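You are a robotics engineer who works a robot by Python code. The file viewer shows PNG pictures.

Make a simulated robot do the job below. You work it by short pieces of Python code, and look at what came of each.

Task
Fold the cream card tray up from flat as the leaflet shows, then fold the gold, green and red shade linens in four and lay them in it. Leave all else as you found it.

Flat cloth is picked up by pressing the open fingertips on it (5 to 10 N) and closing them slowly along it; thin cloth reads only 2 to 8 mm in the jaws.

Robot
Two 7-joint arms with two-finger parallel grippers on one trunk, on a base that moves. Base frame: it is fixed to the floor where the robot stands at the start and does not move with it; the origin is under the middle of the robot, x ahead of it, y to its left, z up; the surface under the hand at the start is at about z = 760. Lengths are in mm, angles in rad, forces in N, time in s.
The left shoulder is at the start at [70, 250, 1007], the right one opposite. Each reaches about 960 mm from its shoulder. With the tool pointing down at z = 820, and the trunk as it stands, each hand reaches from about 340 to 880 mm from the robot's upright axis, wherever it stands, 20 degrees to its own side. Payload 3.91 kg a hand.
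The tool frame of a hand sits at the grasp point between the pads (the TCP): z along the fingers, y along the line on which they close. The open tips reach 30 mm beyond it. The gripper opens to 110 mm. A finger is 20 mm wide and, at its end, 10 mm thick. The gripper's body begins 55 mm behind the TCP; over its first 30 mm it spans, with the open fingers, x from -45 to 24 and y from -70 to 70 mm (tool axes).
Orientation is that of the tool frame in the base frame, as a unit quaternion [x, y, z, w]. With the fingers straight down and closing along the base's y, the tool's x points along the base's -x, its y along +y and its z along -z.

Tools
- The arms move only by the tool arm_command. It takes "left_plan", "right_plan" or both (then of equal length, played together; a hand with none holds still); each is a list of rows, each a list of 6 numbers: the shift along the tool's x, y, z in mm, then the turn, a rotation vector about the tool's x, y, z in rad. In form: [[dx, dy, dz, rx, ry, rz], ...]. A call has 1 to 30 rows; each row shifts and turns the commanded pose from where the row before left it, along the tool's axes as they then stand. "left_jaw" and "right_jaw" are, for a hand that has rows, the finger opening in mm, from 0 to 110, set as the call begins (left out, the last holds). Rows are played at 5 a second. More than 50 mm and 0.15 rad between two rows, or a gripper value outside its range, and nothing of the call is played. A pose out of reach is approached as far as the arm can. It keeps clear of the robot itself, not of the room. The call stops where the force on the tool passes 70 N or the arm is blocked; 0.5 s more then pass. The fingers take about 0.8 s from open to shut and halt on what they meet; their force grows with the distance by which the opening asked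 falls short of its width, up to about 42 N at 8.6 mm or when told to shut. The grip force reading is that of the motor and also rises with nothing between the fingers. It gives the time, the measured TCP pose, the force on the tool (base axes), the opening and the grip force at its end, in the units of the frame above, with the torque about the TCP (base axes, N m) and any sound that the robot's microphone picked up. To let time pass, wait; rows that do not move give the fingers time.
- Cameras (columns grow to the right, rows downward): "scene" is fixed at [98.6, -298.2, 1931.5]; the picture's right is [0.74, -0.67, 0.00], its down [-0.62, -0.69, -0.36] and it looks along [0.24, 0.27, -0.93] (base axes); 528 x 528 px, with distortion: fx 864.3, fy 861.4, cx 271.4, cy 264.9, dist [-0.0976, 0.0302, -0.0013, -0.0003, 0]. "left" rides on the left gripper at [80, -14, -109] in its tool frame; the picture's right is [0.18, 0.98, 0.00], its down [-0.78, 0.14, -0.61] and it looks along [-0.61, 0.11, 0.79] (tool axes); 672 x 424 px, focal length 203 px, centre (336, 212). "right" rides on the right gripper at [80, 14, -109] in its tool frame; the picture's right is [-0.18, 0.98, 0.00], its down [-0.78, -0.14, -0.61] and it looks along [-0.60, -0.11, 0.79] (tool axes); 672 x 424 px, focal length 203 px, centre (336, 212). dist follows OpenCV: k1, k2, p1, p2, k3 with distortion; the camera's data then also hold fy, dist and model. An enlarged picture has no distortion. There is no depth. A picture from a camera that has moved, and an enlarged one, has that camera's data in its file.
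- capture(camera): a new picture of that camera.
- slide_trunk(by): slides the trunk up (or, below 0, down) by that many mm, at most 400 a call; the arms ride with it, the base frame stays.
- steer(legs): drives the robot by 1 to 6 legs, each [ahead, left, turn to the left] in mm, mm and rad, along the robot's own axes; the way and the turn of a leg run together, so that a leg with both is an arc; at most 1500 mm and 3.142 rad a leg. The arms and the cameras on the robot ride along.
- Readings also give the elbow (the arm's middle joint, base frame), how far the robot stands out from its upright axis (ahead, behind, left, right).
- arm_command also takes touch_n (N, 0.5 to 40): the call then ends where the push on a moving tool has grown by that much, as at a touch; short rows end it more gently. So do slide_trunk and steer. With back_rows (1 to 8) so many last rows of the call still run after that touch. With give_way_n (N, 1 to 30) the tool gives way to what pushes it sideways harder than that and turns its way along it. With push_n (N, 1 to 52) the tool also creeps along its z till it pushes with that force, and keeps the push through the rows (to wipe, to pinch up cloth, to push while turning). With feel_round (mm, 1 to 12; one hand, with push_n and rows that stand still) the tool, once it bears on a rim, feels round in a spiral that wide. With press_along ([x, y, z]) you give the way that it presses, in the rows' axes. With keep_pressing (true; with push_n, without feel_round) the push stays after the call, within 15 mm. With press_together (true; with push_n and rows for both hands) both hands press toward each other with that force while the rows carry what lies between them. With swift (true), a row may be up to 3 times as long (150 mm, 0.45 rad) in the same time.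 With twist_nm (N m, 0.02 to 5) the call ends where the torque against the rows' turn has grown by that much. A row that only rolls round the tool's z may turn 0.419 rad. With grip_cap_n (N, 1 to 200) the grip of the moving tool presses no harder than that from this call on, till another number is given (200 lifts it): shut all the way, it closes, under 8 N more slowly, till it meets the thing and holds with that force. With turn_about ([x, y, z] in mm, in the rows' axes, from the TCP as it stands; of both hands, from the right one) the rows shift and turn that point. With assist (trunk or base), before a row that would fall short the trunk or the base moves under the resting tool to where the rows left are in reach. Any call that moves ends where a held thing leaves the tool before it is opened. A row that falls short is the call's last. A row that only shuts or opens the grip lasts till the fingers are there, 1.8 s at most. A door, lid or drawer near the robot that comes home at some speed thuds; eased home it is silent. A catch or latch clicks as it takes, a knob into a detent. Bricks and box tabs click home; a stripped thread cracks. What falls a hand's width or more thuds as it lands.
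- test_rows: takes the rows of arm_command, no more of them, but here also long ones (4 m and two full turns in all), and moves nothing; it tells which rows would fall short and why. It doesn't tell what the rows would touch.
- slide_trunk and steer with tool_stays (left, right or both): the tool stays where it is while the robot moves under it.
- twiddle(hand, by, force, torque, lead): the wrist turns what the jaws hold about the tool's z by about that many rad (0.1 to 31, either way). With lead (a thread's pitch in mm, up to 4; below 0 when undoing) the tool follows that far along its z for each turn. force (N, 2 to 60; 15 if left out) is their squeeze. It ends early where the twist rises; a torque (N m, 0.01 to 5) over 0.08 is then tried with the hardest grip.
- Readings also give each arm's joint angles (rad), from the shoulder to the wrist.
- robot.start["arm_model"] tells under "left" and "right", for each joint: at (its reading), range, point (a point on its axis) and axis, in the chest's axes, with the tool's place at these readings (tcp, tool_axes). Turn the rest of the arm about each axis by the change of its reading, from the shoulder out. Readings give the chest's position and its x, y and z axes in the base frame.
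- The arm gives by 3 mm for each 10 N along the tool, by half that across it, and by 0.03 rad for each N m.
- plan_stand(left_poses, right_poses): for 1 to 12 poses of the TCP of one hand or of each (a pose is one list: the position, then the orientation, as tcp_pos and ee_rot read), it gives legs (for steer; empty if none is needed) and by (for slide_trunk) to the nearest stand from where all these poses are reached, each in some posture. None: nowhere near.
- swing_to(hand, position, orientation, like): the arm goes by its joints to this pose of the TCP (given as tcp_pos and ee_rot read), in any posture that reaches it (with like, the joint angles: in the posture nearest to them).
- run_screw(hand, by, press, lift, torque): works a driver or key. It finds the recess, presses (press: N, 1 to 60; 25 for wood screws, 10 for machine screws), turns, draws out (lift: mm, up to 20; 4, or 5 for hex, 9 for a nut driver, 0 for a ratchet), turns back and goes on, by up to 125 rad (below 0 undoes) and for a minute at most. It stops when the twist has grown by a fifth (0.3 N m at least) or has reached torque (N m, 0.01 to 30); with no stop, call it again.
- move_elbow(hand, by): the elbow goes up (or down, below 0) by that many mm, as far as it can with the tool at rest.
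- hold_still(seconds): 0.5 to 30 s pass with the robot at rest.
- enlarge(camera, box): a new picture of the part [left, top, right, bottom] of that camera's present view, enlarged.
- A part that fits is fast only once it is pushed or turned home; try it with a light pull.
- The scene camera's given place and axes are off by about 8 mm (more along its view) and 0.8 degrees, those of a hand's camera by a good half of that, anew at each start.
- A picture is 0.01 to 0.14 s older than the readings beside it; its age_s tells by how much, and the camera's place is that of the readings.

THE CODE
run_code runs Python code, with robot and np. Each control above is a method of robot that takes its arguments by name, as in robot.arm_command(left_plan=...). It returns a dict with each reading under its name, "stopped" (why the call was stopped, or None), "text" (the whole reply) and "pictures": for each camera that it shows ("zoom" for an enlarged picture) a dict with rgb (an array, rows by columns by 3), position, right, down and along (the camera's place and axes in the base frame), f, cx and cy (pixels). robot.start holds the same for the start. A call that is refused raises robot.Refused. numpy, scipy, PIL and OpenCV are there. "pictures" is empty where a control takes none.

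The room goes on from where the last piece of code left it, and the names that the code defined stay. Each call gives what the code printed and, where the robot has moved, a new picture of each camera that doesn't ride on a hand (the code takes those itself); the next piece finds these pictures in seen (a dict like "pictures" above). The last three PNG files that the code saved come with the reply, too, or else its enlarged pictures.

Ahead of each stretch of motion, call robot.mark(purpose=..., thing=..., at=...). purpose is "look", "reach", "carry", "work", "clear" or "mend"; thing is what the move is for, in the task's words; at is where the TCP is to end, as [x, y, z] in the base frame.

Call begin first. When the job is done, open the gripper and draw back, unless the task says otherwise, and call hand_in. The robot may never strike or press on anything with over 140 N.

Request:
begin()

```text
The code runs in /workdir/runs/start0.
t: 0.0
left_tcp_pos: [480.1, 143.8, 908.1]
left_ee_rot: [-0.003, 1.0, 0.001, -0.003]
left_ft_force: [0.0, 0.0, 0.0]
left_wrist_torque: [0.0, 0.0, 0.0]
left_grip_width: 110.0
left_grip_force: 0.1
left_joint angles: [1.679, 0.716, -1.435, 2.061, 1.744, -1.716, 1.368]
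left_elbow: [383.1, 497.8, 1044.0]
right_tcp_pos: [447.0, -230.1, 938.4]
right_ee_rot: [0.001, 1.0, -0.003, -0.002]
right_ft_force: [0.0, 0.0, 0.0]
right_wrist_torque: [0.0, 0.0, 0.0]
right_grip_width: 110.0
right_grip_force: 0.0
right_joint angles: [1.85, 0.965, -1.524, 2.175, -1.283, 1.71, -1.908]
right_elbow: [303.9, -568.1, 1074.8]
trunk travel left (down, up): [-442.0, 498.0]
robot x, y, heading: [-1.2, -1.7, 0.002]
stands out: [520.0, 290.0, 570.0, 640.0]
chest position: [3.5, -0.2, 1006.8]
chest axes: [[1.0, 0.0, -0.0036], [0.0, 1.0, 0.0003], [0.0036, -0.0003, 1.0]]
at 0 s; pictures: scene
```

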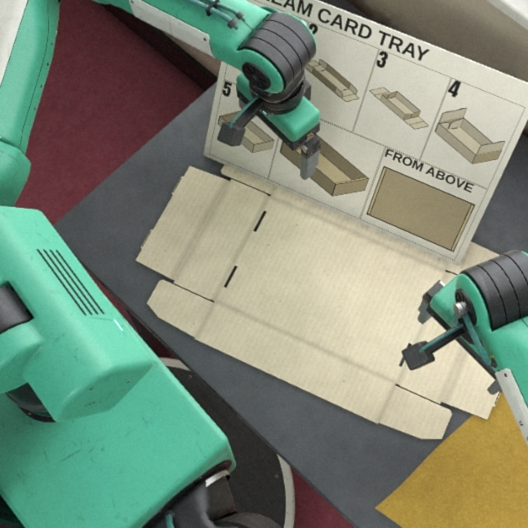

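```python
from PIL import Image
import json
print(robot.start.keys())
print(robot.start['arm_model'])
def save(p,name,scale=1):
    im=Image.fromarray(p['rgb'])
    if scale!=1: im=im.resize((int(im.width*scale),int(im.height*scale)),Image.LANCZOS)
    im.save(name)
P0={}
for c in ['scene','left','right']:
    r=robot.capture(camera=c)
    P0[c]=r['pictures'][c]
    print(c,{k:v for k,v in P0[c].items() if k!='rgb'})
    save(P0[c],c+'.png',2)
```

```text
dict_keys(['stopped', 'text', 't', 'left_tcp_pos', 'left_ee_rot', 'left_ft_force', 'left_wrist_torque', 'left_grip_width', 'left_grip_force', 'left_joint angles', 'left_elbow', 'right_tcp_pos', 'right_ee_rot', 'right_ft_force', 'right_wrist_torque', 'right_grip_width', 'right_grip_force', 'right_joint angles', 'right_elbow', 'trunk travel left (down, up)', 'robot x, y, heading', 'stands out', 'chest position', 'chest axes', 'pictures', 'arm_model'])
{'left': {'at': [1.67866, 0.71611, -1.43431, 2.06106, 1.74393, -1.71514, 1.36747], 'range': [[-1.15192, 2.96706], [-0.40143, 2.56563], [-2.56563, 2.56563], [0.03491, 2.51327], [-2.86234, 2.86234], [-2.00713, 2.00713], [-3.00197, 3.00197]], 'point': [[66.4, 174.7, 0.5], [66.4, 250.3, 0.5], [156.4, 329.1, 10.5], [378.9, 498.0, 38.1], [422.2, 387.9, 58.6], [473.5, 144.3, 94.8], [473.6, 144.3, 39.8]], 'axis': [[0.0, -1.0, 0.0003], [-0.1112, 0.0003, 0.9938], [-0.7497, -0.6565, -0.0836], [0.1989, -0.103, -0.9746], [-0.2039, 0.9684, -0.1439], [-0.9785, -0.2062, -0.0011], [-0.0011, -0.0002, 1.0]], 'slides': [False, False, False, False, False, False, False], 'tcp': [473.7, 144.3, -95.2], 'tool_axes': [[-1.0, -0.0044, -0.0011], [-0.0044, 1.0, 0.0002], [0.0011, 0.0002, -1.0]]}, 'right': {'at': [1.84918, 0.96587, -1.5242, 2.17538, -1.28282, 1.71025, -1.90712], 'range': [[-1.15192, 2.96706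], [-0.40143, 2.56563], [-2.56563, 2.56563], [0.03491, 2.51327], [-2.86234, 2.86234], [-2.00713, 2.00713], [-3.00197, 3.00197]], 'point': [[66.4, -174.1, 0.6], [66.4, -249.7, 0.7], [132.0, -348.4, 19.7], [300.4, -567.3, 69.5], [357.1, -463.7, 91.2], [439.6, -228.4, 125.1], [439.8, -228.7, 70.1]], 'axis': [[0.0, -1.0, 0.0003], [0.2783, -0.0003, -0.9605], [0.5462, -0.8225, 0.1586], [-0.3148, -0.0261, 0.9488], [0.3281, 0.935, 0.1346], [-0.9434, 0.3317, -0.0045], [0.0028, -0.0057, -1.0]], 'slides': [False, False, False, False, False, False, False], 'tcp': [440.2, -229.5, -64.9], 'tool_axes': [[-1.0, 0.0018, -0.0028], [0.0018, 1.0, -0.0056], [0.0028, -0.0057, -1.0]]}}
scene {'position': array([  98.6, -298.2, 1931.5]), 'right': array([ 0.7428, -0.6696,  0.    ]), 'down': array([-0.625 , -0.6934, -0.3586]), 'along': array([ 0.2401,  0.2663, -0.9335]), 'f': 864.3, 'cx': 271.4, 'cy': 264.9, 'fy': 861.4, 'dist': array([-0.0976,  0.0302, -0.0013, -0.0003,  0.    ]), 'model': 'radial', 'age_s': 0.062}
left {'position': array([ 400.2,  129.1, 1018.1]), 'right': array([-0.1829,  0.9831,  0.0032]), 'down': array([0.778 , 0.1428, 0.6118]), 'along': array([ 0.6011,  0.1144, -0.791 ]), 'f': 202.6, 'cx': 336.0, 'cy': 212.0, 'age_s': 0.044}
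right {'position': array([ 367.1, -214.7, 1047. ]), 'right': array([ 0.1794,  0.9838, -0.0044]), 'down': array([ 0.7775, -0.139 ,  0.6132]), 'along': array([ 0.6027, -0.1134, -0.7899]), 'f': 202.6, 'cx': 336.0, 'cy': 212.0, 'age_s': 0.045}
at 0 s; pictures: scene.png, left.png, right.png
```

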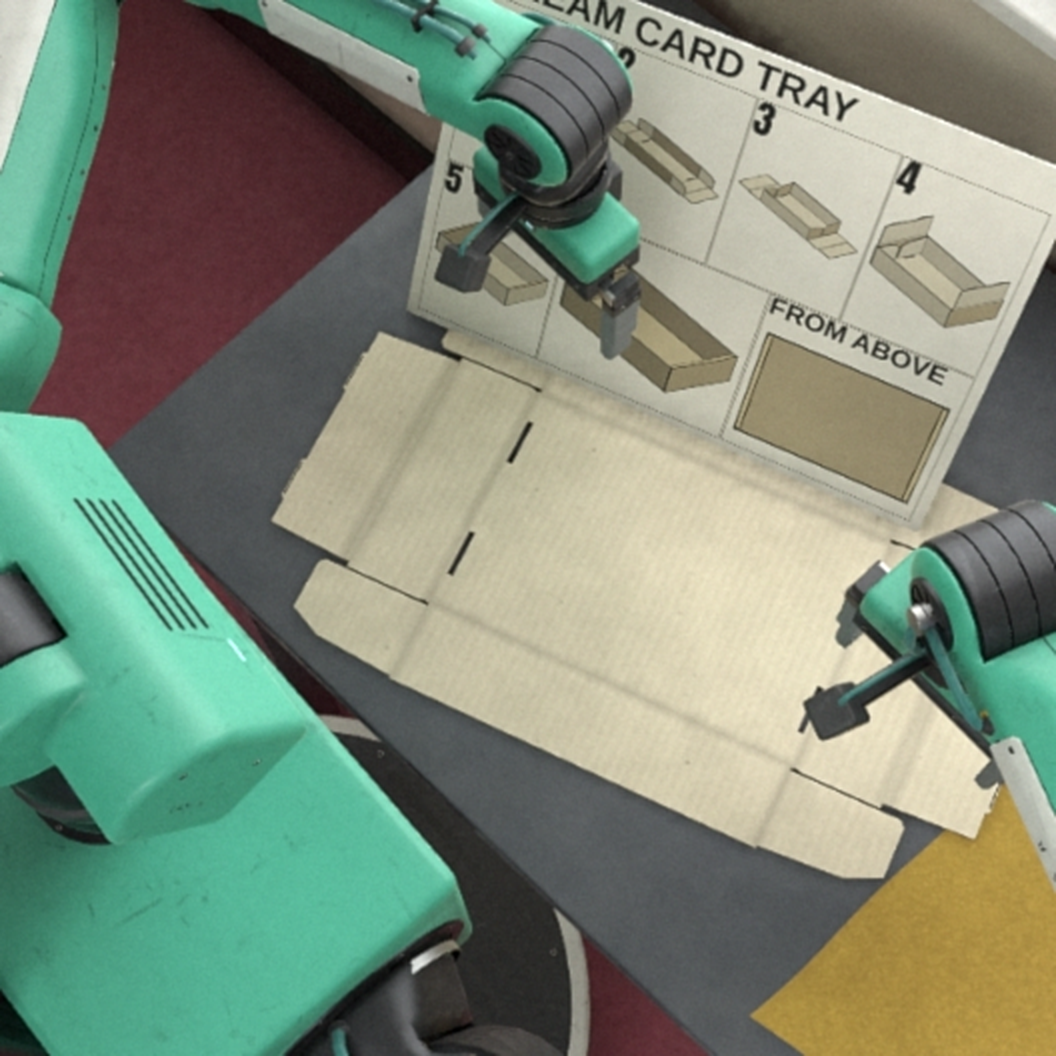

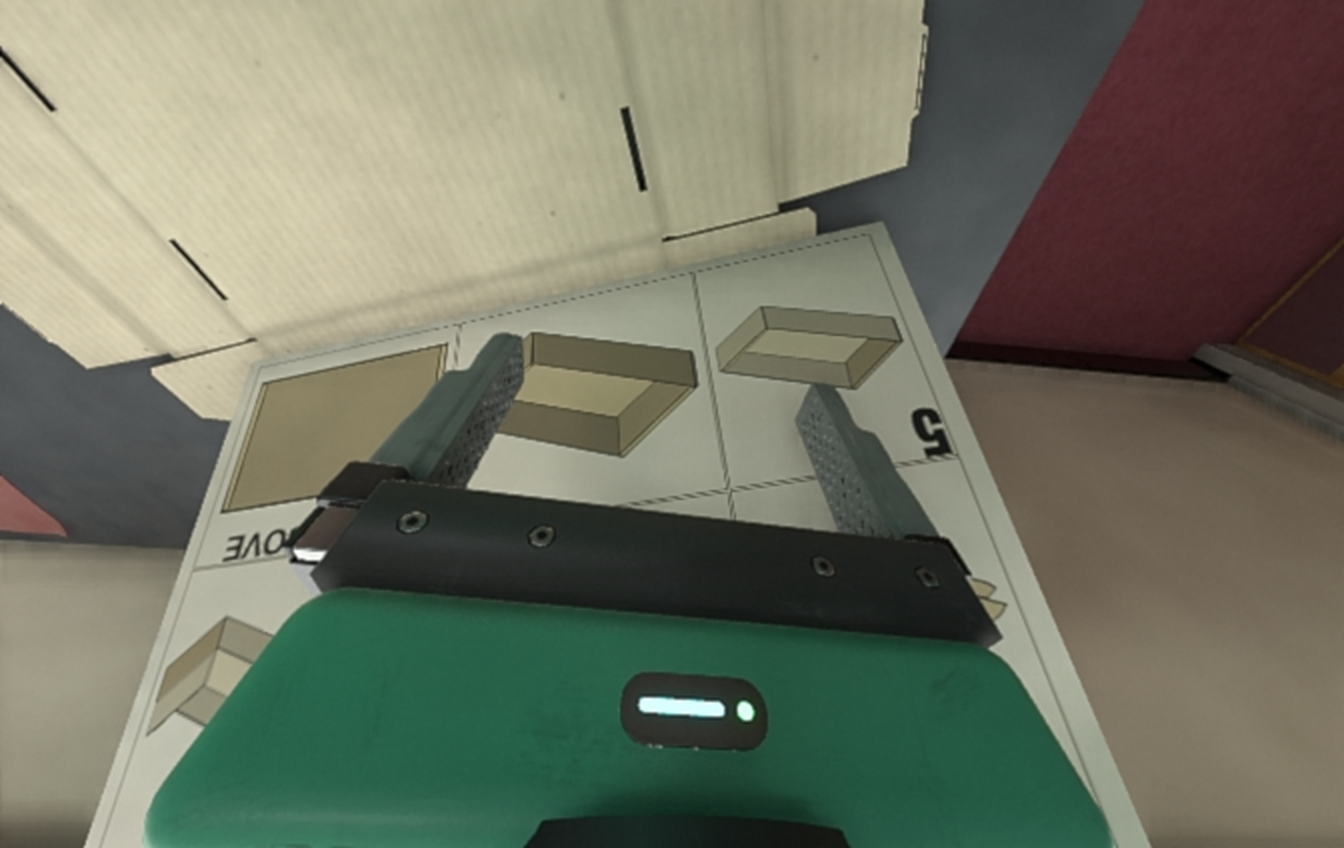

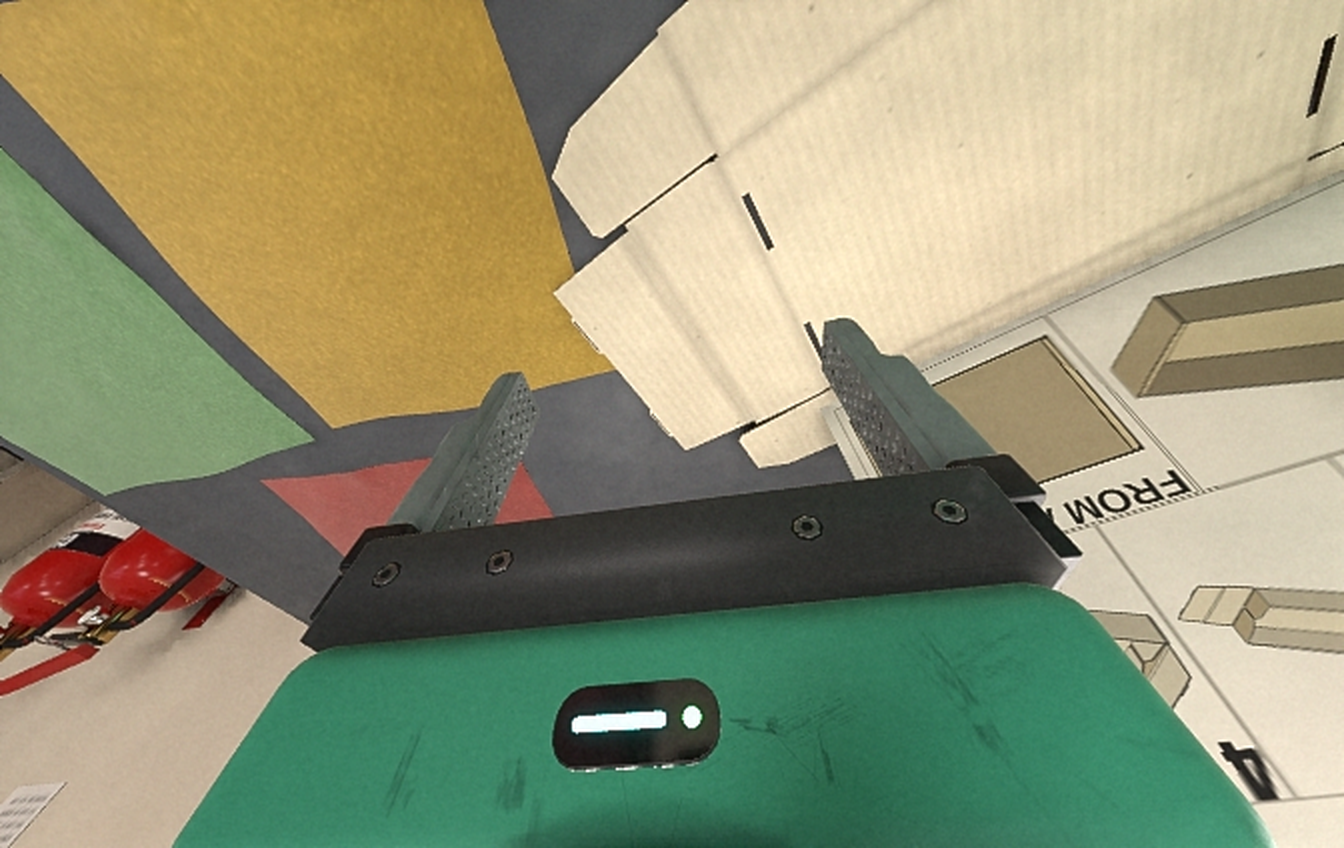

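```python
r=robot.enlarge(camera='scene',box=[290,20,430,160]); save(r['pictures']['zoom'],'z1.png'); print(r['pictures']['zoom']['rgb'].shape)
r=robot.enlarge(camera='scene',box=[400,60,528,188]); save(r['pictures']['zoom'],'z2.png')
r=robot.enlarge(camera='scene',box=[200,60,490,280]); save(r['pictures']['zoom'],'z3.png')
print({k:v for k,v in r['pictures']['zoom'].items() if k!='rgb'})
```

```text
(528, 528, 3)
{'position': array([  98.6, -298.2, 1931.5]), 'right': array([ 0.7428, -0.6696,  0.    ]), 'down': array([-0.625 , -0.6934, -0.3586]), 'along': array([ 0.2401,  0.2663, -0.9335]), 'f': 1558.5, 'cx': 129.3, 'cy': 437.4, 'age_s': 0.062}
at 0 s; pictures: z1.png, z2.png, z3.png
```

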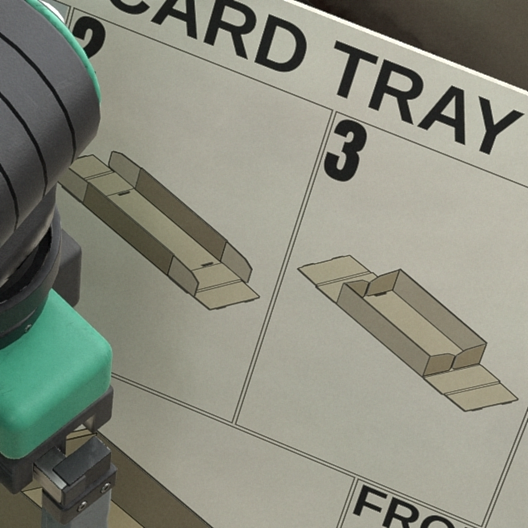

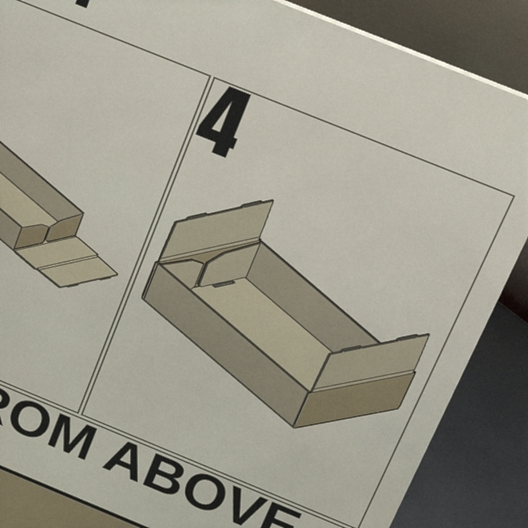

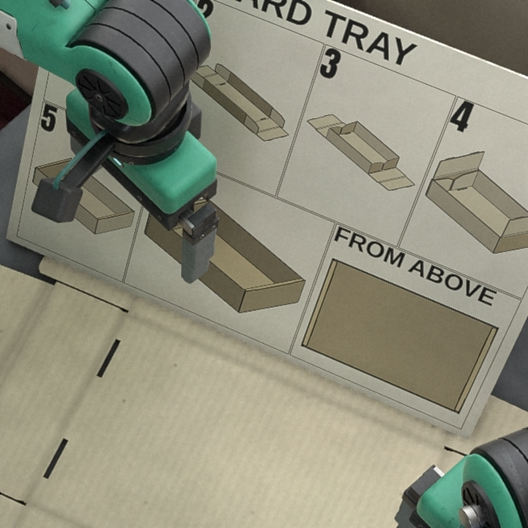

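```python
import cv2
from scipy.spatial.transform import Rotation as Rot
def ray(p,u,v):
    fx=p['f']; fy=p.get('fy',fx)
    if 'dist' in p:
        K=np.array([[fx,0,p['cx']],[0,fy,p['cy']],[0,0,1]])
        x,y=cv2.undistortPoints(np.array([[[u,v]]],float),K,np.array(p['dist']))[0,0]
    else:
        x=(u-p['cx'])/fx; y=(v-p['cy'])/fy
    d=x*np.array(p['right'])+y*np.array(p['down'])+np.array(p['along'])
    return np.array(p['position'],float),d/np.linalg.norm(d)
def onz(p,u,v,z=760):
    o,d=ray(p,u,v); return o+d*(z-o[2])/d[2]
def proj(p,X):
    X=np.asarray(X,float)-np.array(p['position'])
    zc=X@np.array(p['along']); x=X@np.array(p['right'])/zc; y=X@np.array(p['down'])/zc
    fx=p['f']; fy=p.get('fy',fx)
    if 'dist' in p:
        k1,k2,p1,p2,k3=p['dist']; r2=x*x+y*y
        g=1+k1*r2+k2*r2*r2+k3*r2**3
        x,y=x*g+2*p1*x*y+p2*(r2+2*x*x), y*g+p1*(r2+2*y*y)+2*p2*x*y
    u=fx*x+p['cx']; v=fy*y+p['cy']
    return np.stack([np.where(zc>0,u,-1e4),np.where(zc>0,v,-1e4)],-1)
def tri(*obs):
    A=np.zeros((3,3));b=np.zeros(3);R=[]
    for p,u,v in obs:
        o,d=ray(p,u,v);M=np.eye(3)-np.outer(d,d);A+=M;b+=M@o;R.append((o,M))
    X=np.linalg.solve(A,b)
    return X,[round(float(np.linalg.norm(M@(X-o))),1) for o,M in R]
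def ortho(p,xr,yr,z=760,s=1.0,grid=50,name=None):
    # picture up = +x, picture left = +y
    xs=np.arange(xr[1],xr[0],-1/s); ys=np.arange(yr[1],yr[0],-1/s)
    X,Y=np.meshgrid(xs,ys,indexing='ij')
    uv=proj(p,np.stack([X,Y,np.full_like(X,z)],-1)).astype(np.float32)
    im=cv2.remap(np.ascontiguousarray(p['rgb']),uv[...,0],uv[...,1],cv2.INTER_CUBIC)
    if grid:
        ov=im.copy()
        for x in np.arange(np.ceil(xr[0]/grid)*grid,xr[1],grid):
            r=int((xr[1]-x)*s); cv2.line(ov,(0,r),(im.shape[1],r),(0,0,255),1)
        for y in np.arange(np.ceil(yr[0]/grid)*grid,yr[1],grid):
            c=int((yr[1]-y)*s); cv2.line(ov,(c,0),(c,im.shape[0]),(0,0,255),1)
        im=cv2.addWeighted(im,0.75,ov,0.25,0)
        for x in np.arange(np.ceil(xr[0]/grid)*grid,xr[1],grid):
            cv2.putText(im,str(int(x)),(2,int((xr[1]-x)*s)-2),0,0.4,(0,255,255),1)
        for y in np.arange(np.ceil(yr[0]/grid)*grid,yr[1],grid):
            cv2.putText(im,str(int(y)),(int((yr[1]-y)*s)+2,12),0,0.4,(0,255,255),1)
    if name: Image.fromarray(im).save(name)
    return im
ortho(P0['scene'],(150,900),(-600,500),s=1.1,name='o1.png')
ortho(P0['left'],(150,900),(-600,500),s=1.1,name='o2.png')
ortho(P0['right'],(150,1100),(-1100,300),s=0.9,name='o3.png')
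S,L,R_=P0['scene'],P0['left'],P0['right']
print('leaflet BL',tri((S,408/2,310/2),(L,882/2,222/2)))
print('leaflet BR',tri((S,920/2,530/2),(L,253/2,362/2),(R_,824/2,406/2)))
print('slot end',tri((S,529/2,423/2),(L,643/2,190/2),(R_,1314/2,116/2)))
print('slot end',tri((S,512/2,462/2),(L,625/2,108/2),(R_,1333/2,37/2)))
print('corner',tri((S,794/2,770/2),(R_,716/2,157/2)))
```

```text
leaflet BL (array([414.44843351, 196.52832694, 869.42480544]), [7.0, 7.0])
leaflet BR (array([ 594.32260448, -136.4781529 ,  763.49671259]), [14.8, 1.3, 14.3])
slot end (array([436.73409302, 112.49202997, 776.28679982]), [14.1, 8.6, 7.5])
slot end (array([404.97708533,  98.31724123, 776.13656054]), [15.8, 9.7, 8.9])
corner (array([ 385.03870397, -210.33569708,  852.13696664]), [9.5, 9.5])
at 0 s; pictures: o1.png, o2.png, o3.png
```

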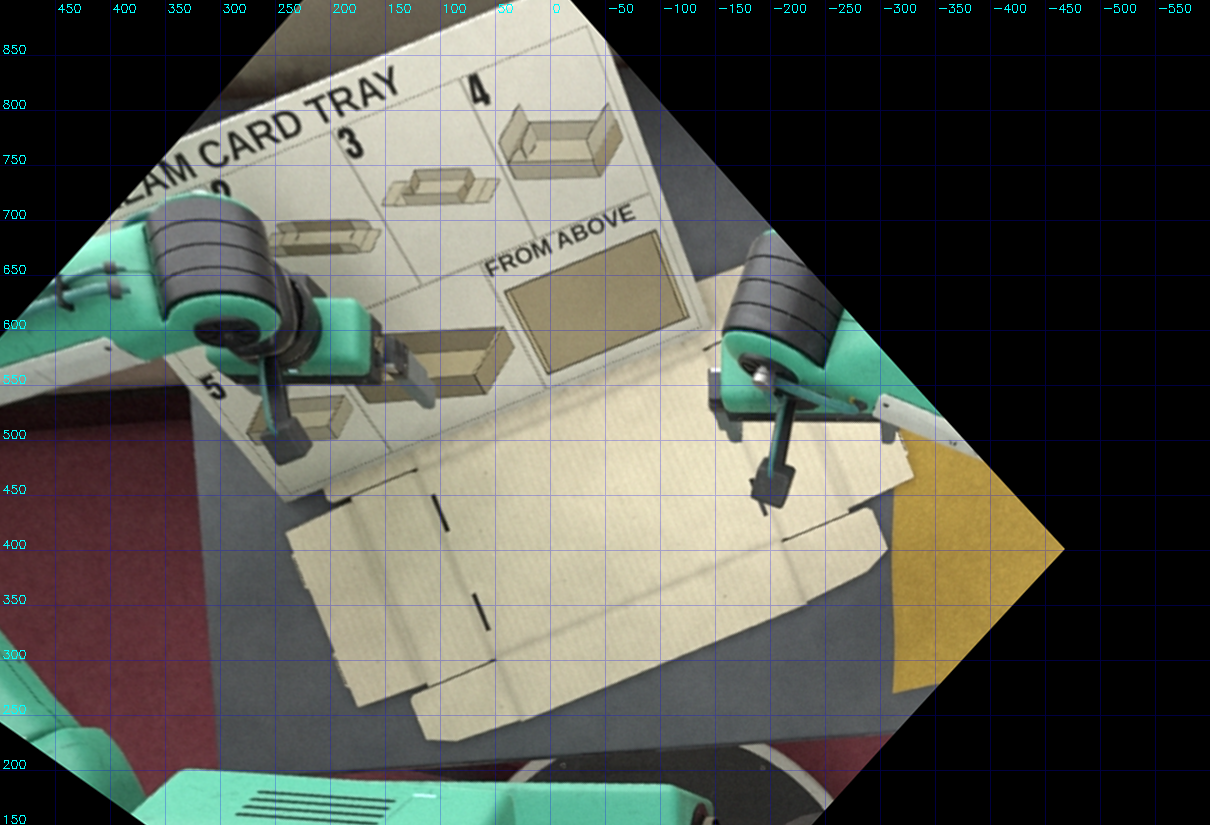

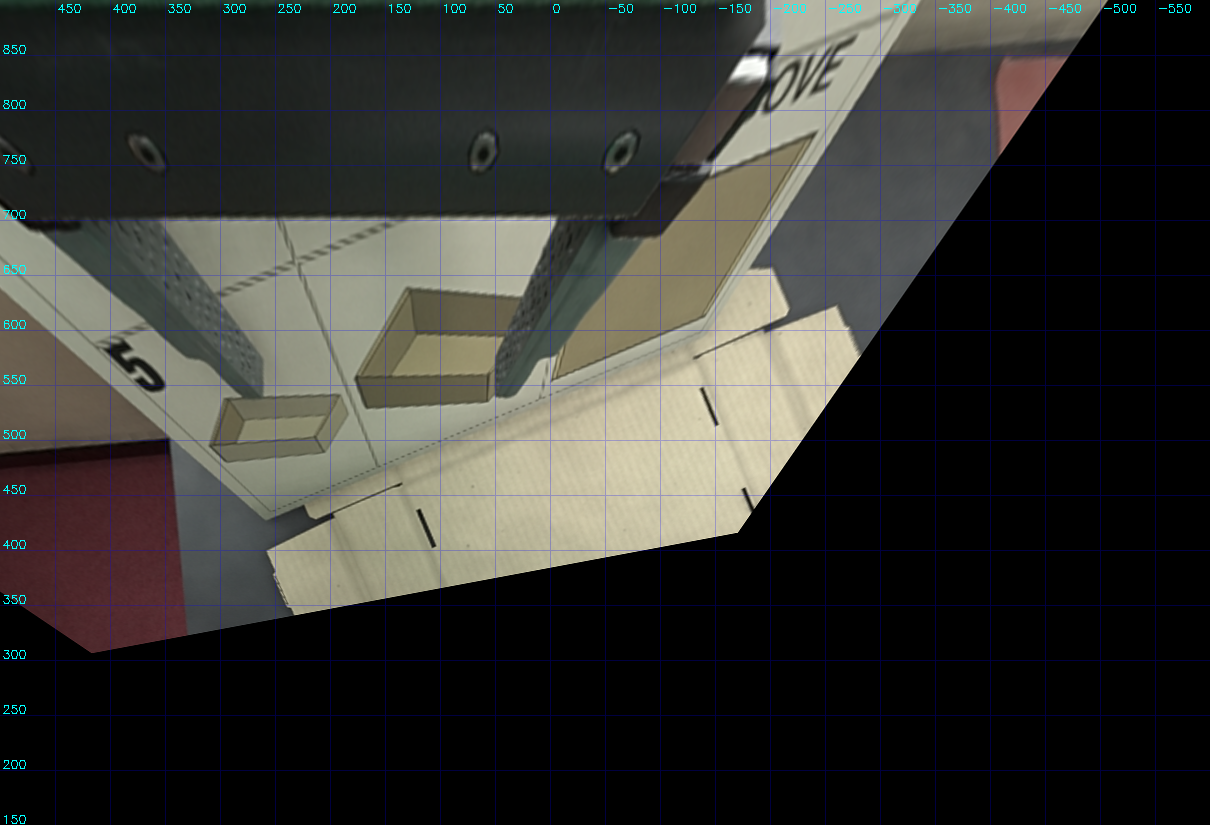

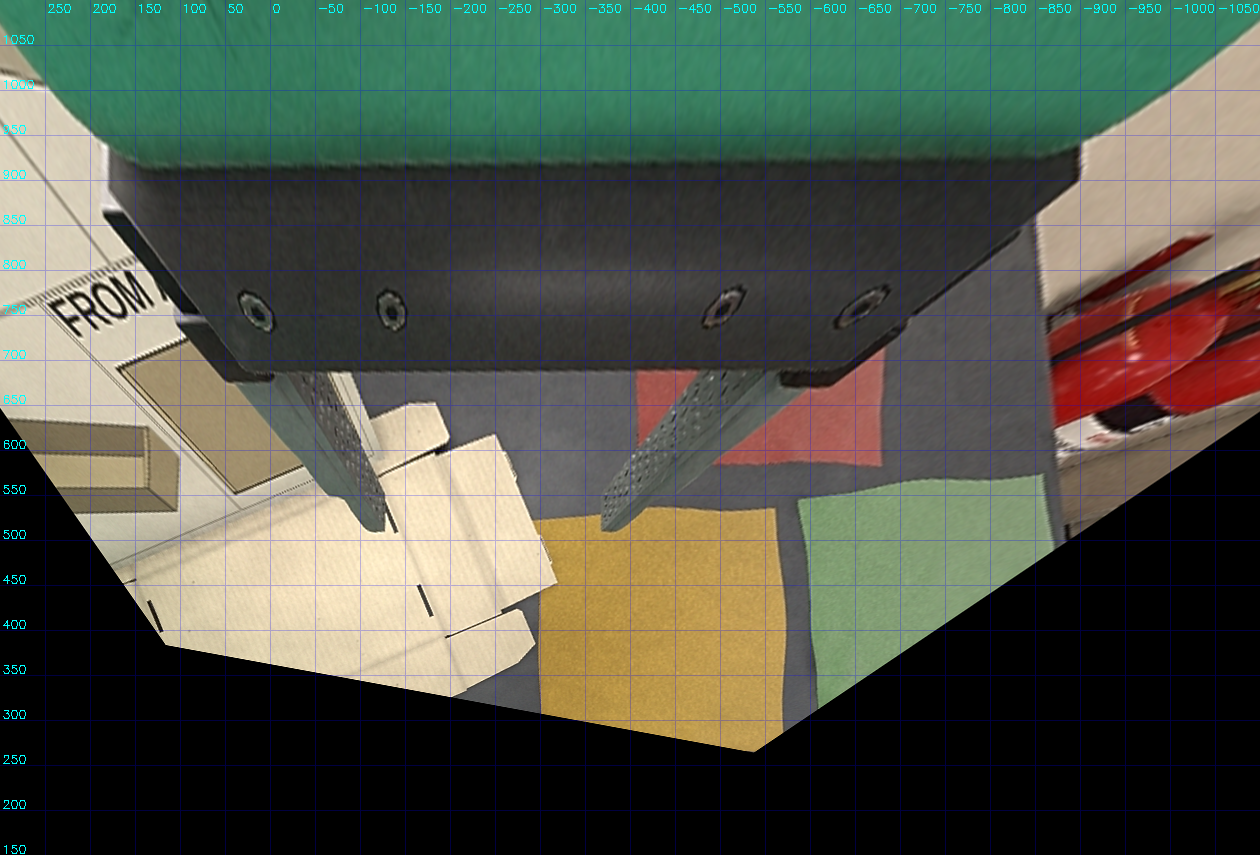

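```python
def zoom(cam,box,name=None,scale=1):
    p=robot.enlarge(camera=cam,box=[int(b) for b in box])['pictures']['zoom']
    if name: save(p,name,scale)
    return p
Z1=zoom('scene',[125,145,285,305],'z1.png',2)
Z2=zoom('left',[320,0,490,170],'z2.png',2)
Z3=zoom('right',[260,40,470,250],'z3.png',2)
print(Z2['rgb'].shape,Z3['rgb'].shape)
```

```text
(424, 672, 3) (424, 672, 3)
at 0 s; pictures: z1.png, z2.png, z3.png
```

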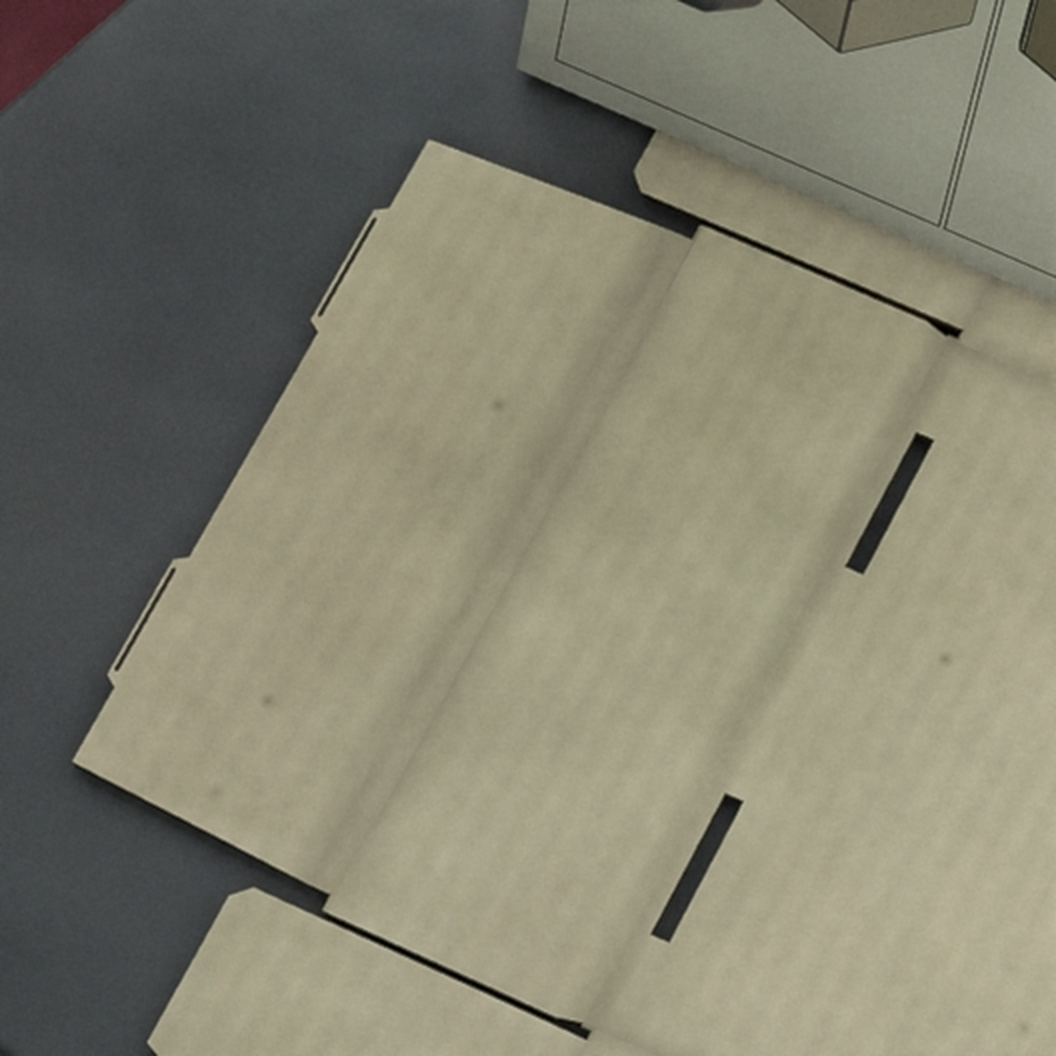

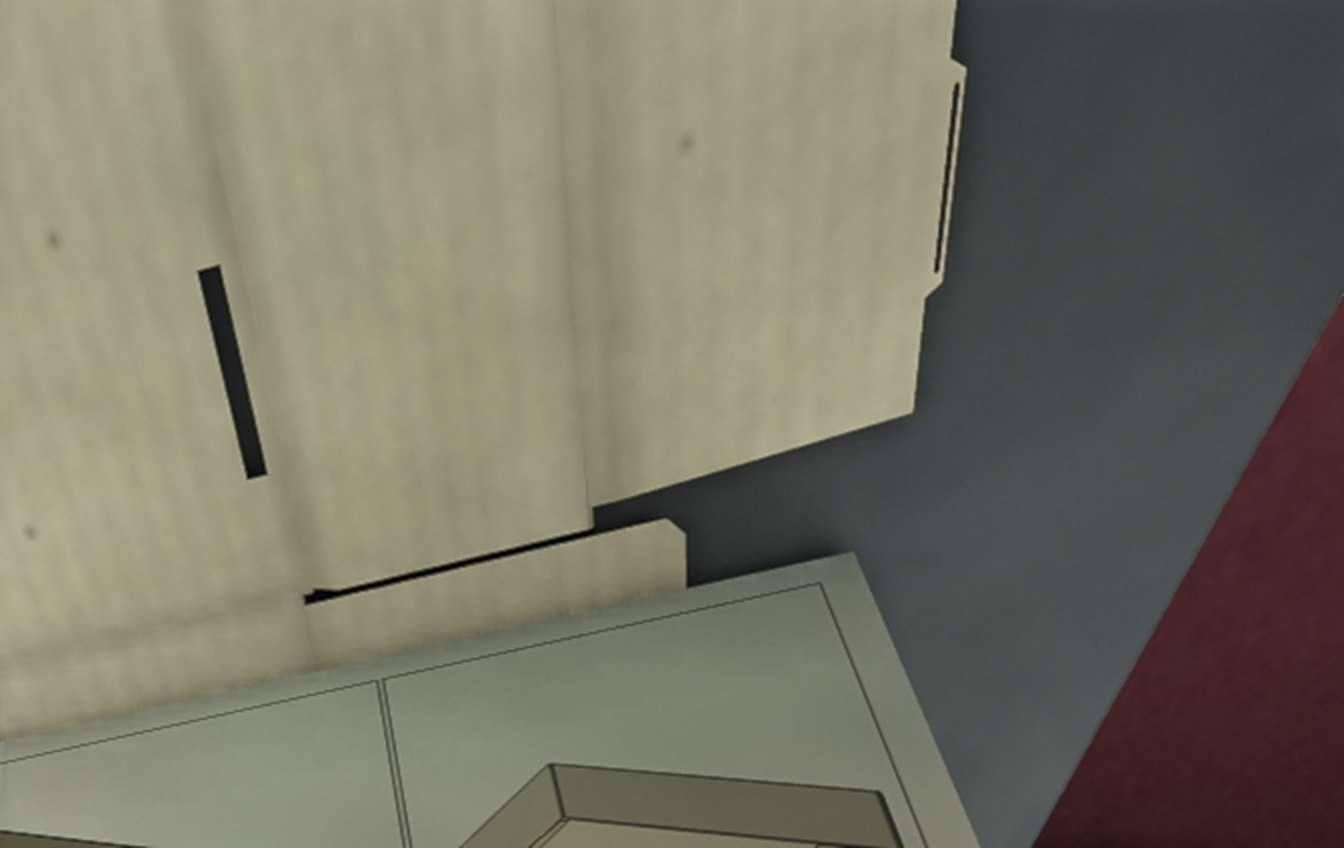

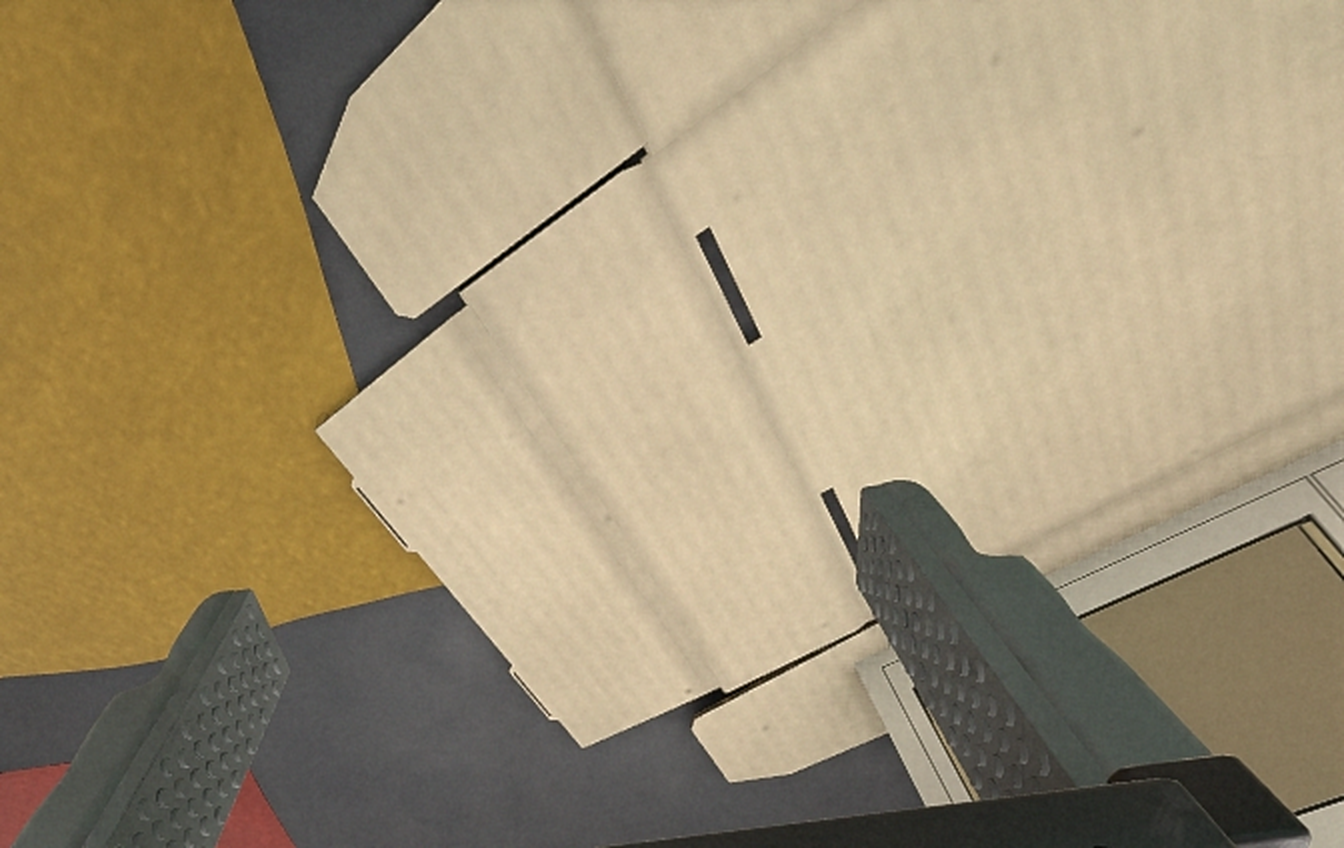

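```python
Z4=zoom('scene',[360,290,520,450],'z1.png',2)
Z5=zoom('left',[0,20,269,200],'z2.png',2)
Z6=zoom('right',[520,0,672,130],'z3.png',2)
```

```text
at 0 s; pictures: z1.png, z2.png, z3.png
```

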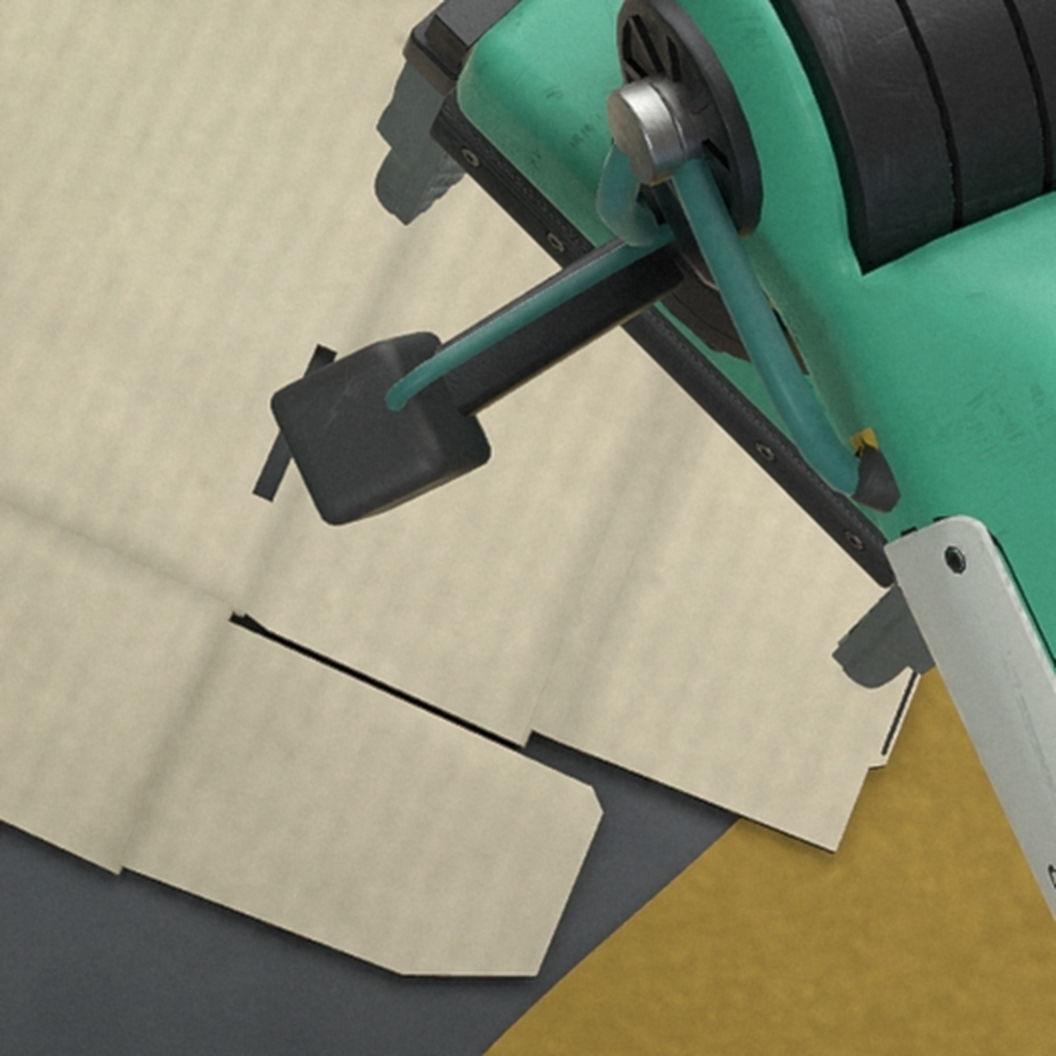

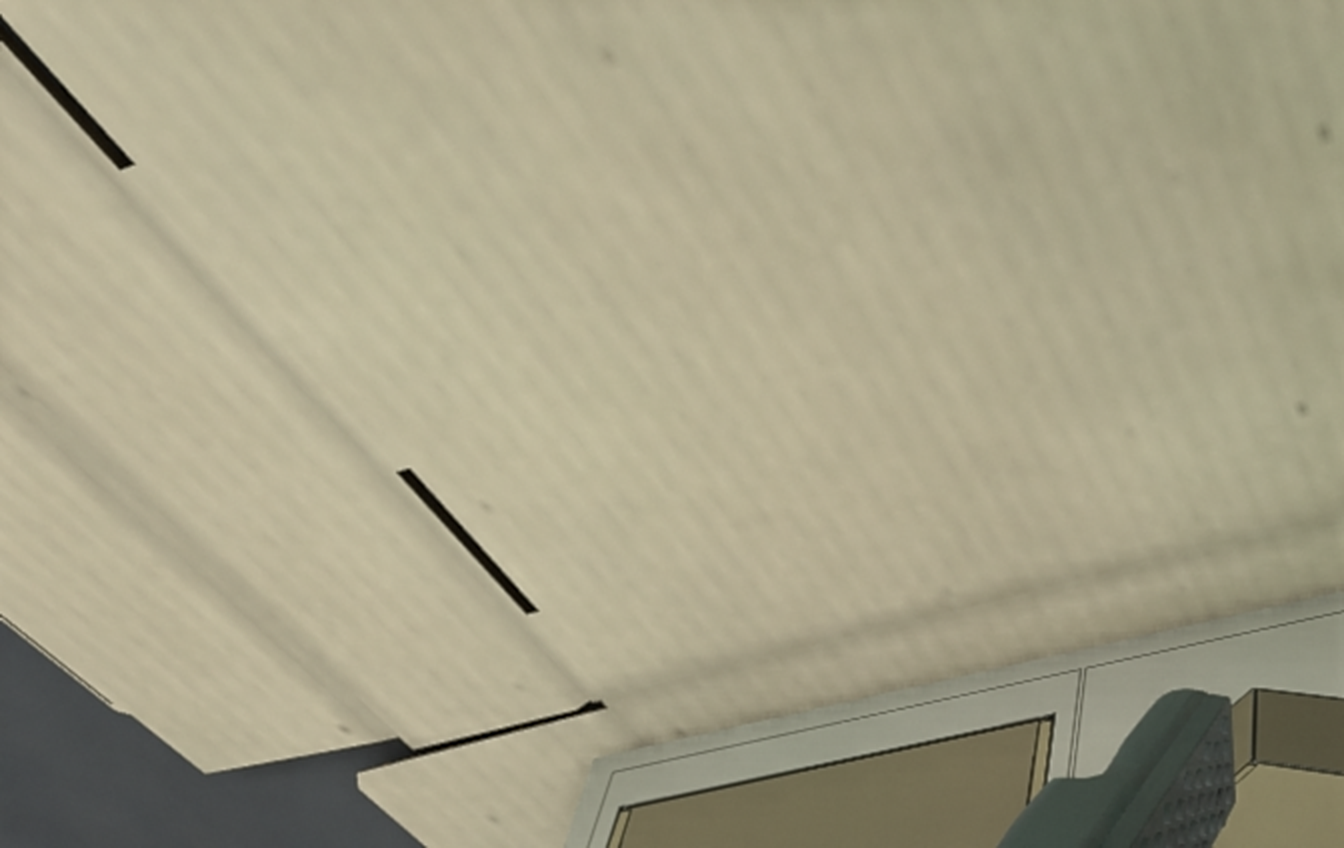

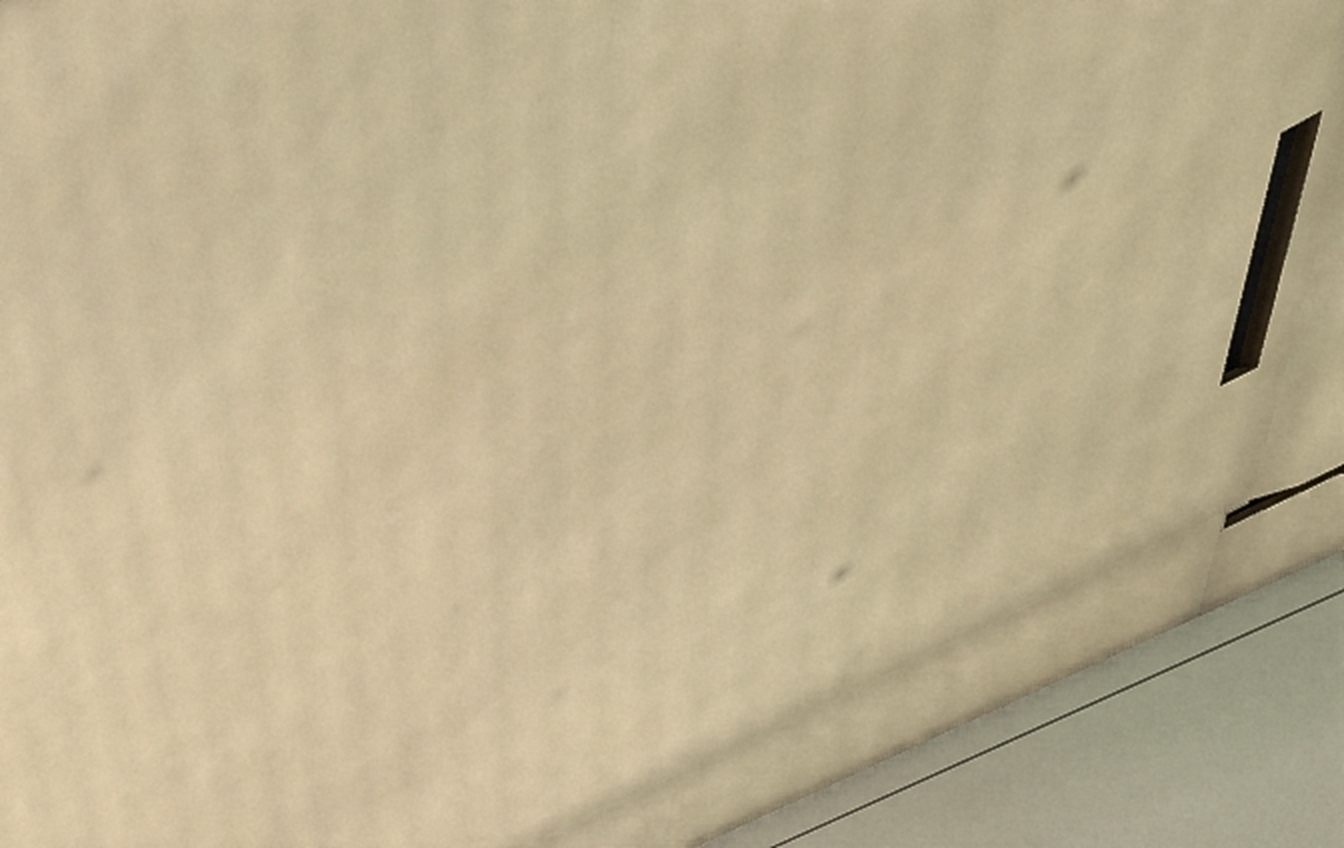

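```python
Z7=zoom('scene',[130,260,290,420],'z1.png',2)
Z8=zoom('scene',[368,160,528,320],'z2.png',2)
Z9=zoom('left',[180,130,480,300],'z3.png',2)
```

```text
at 0 s; pictures: z1.png, z2.png, z3.png
```

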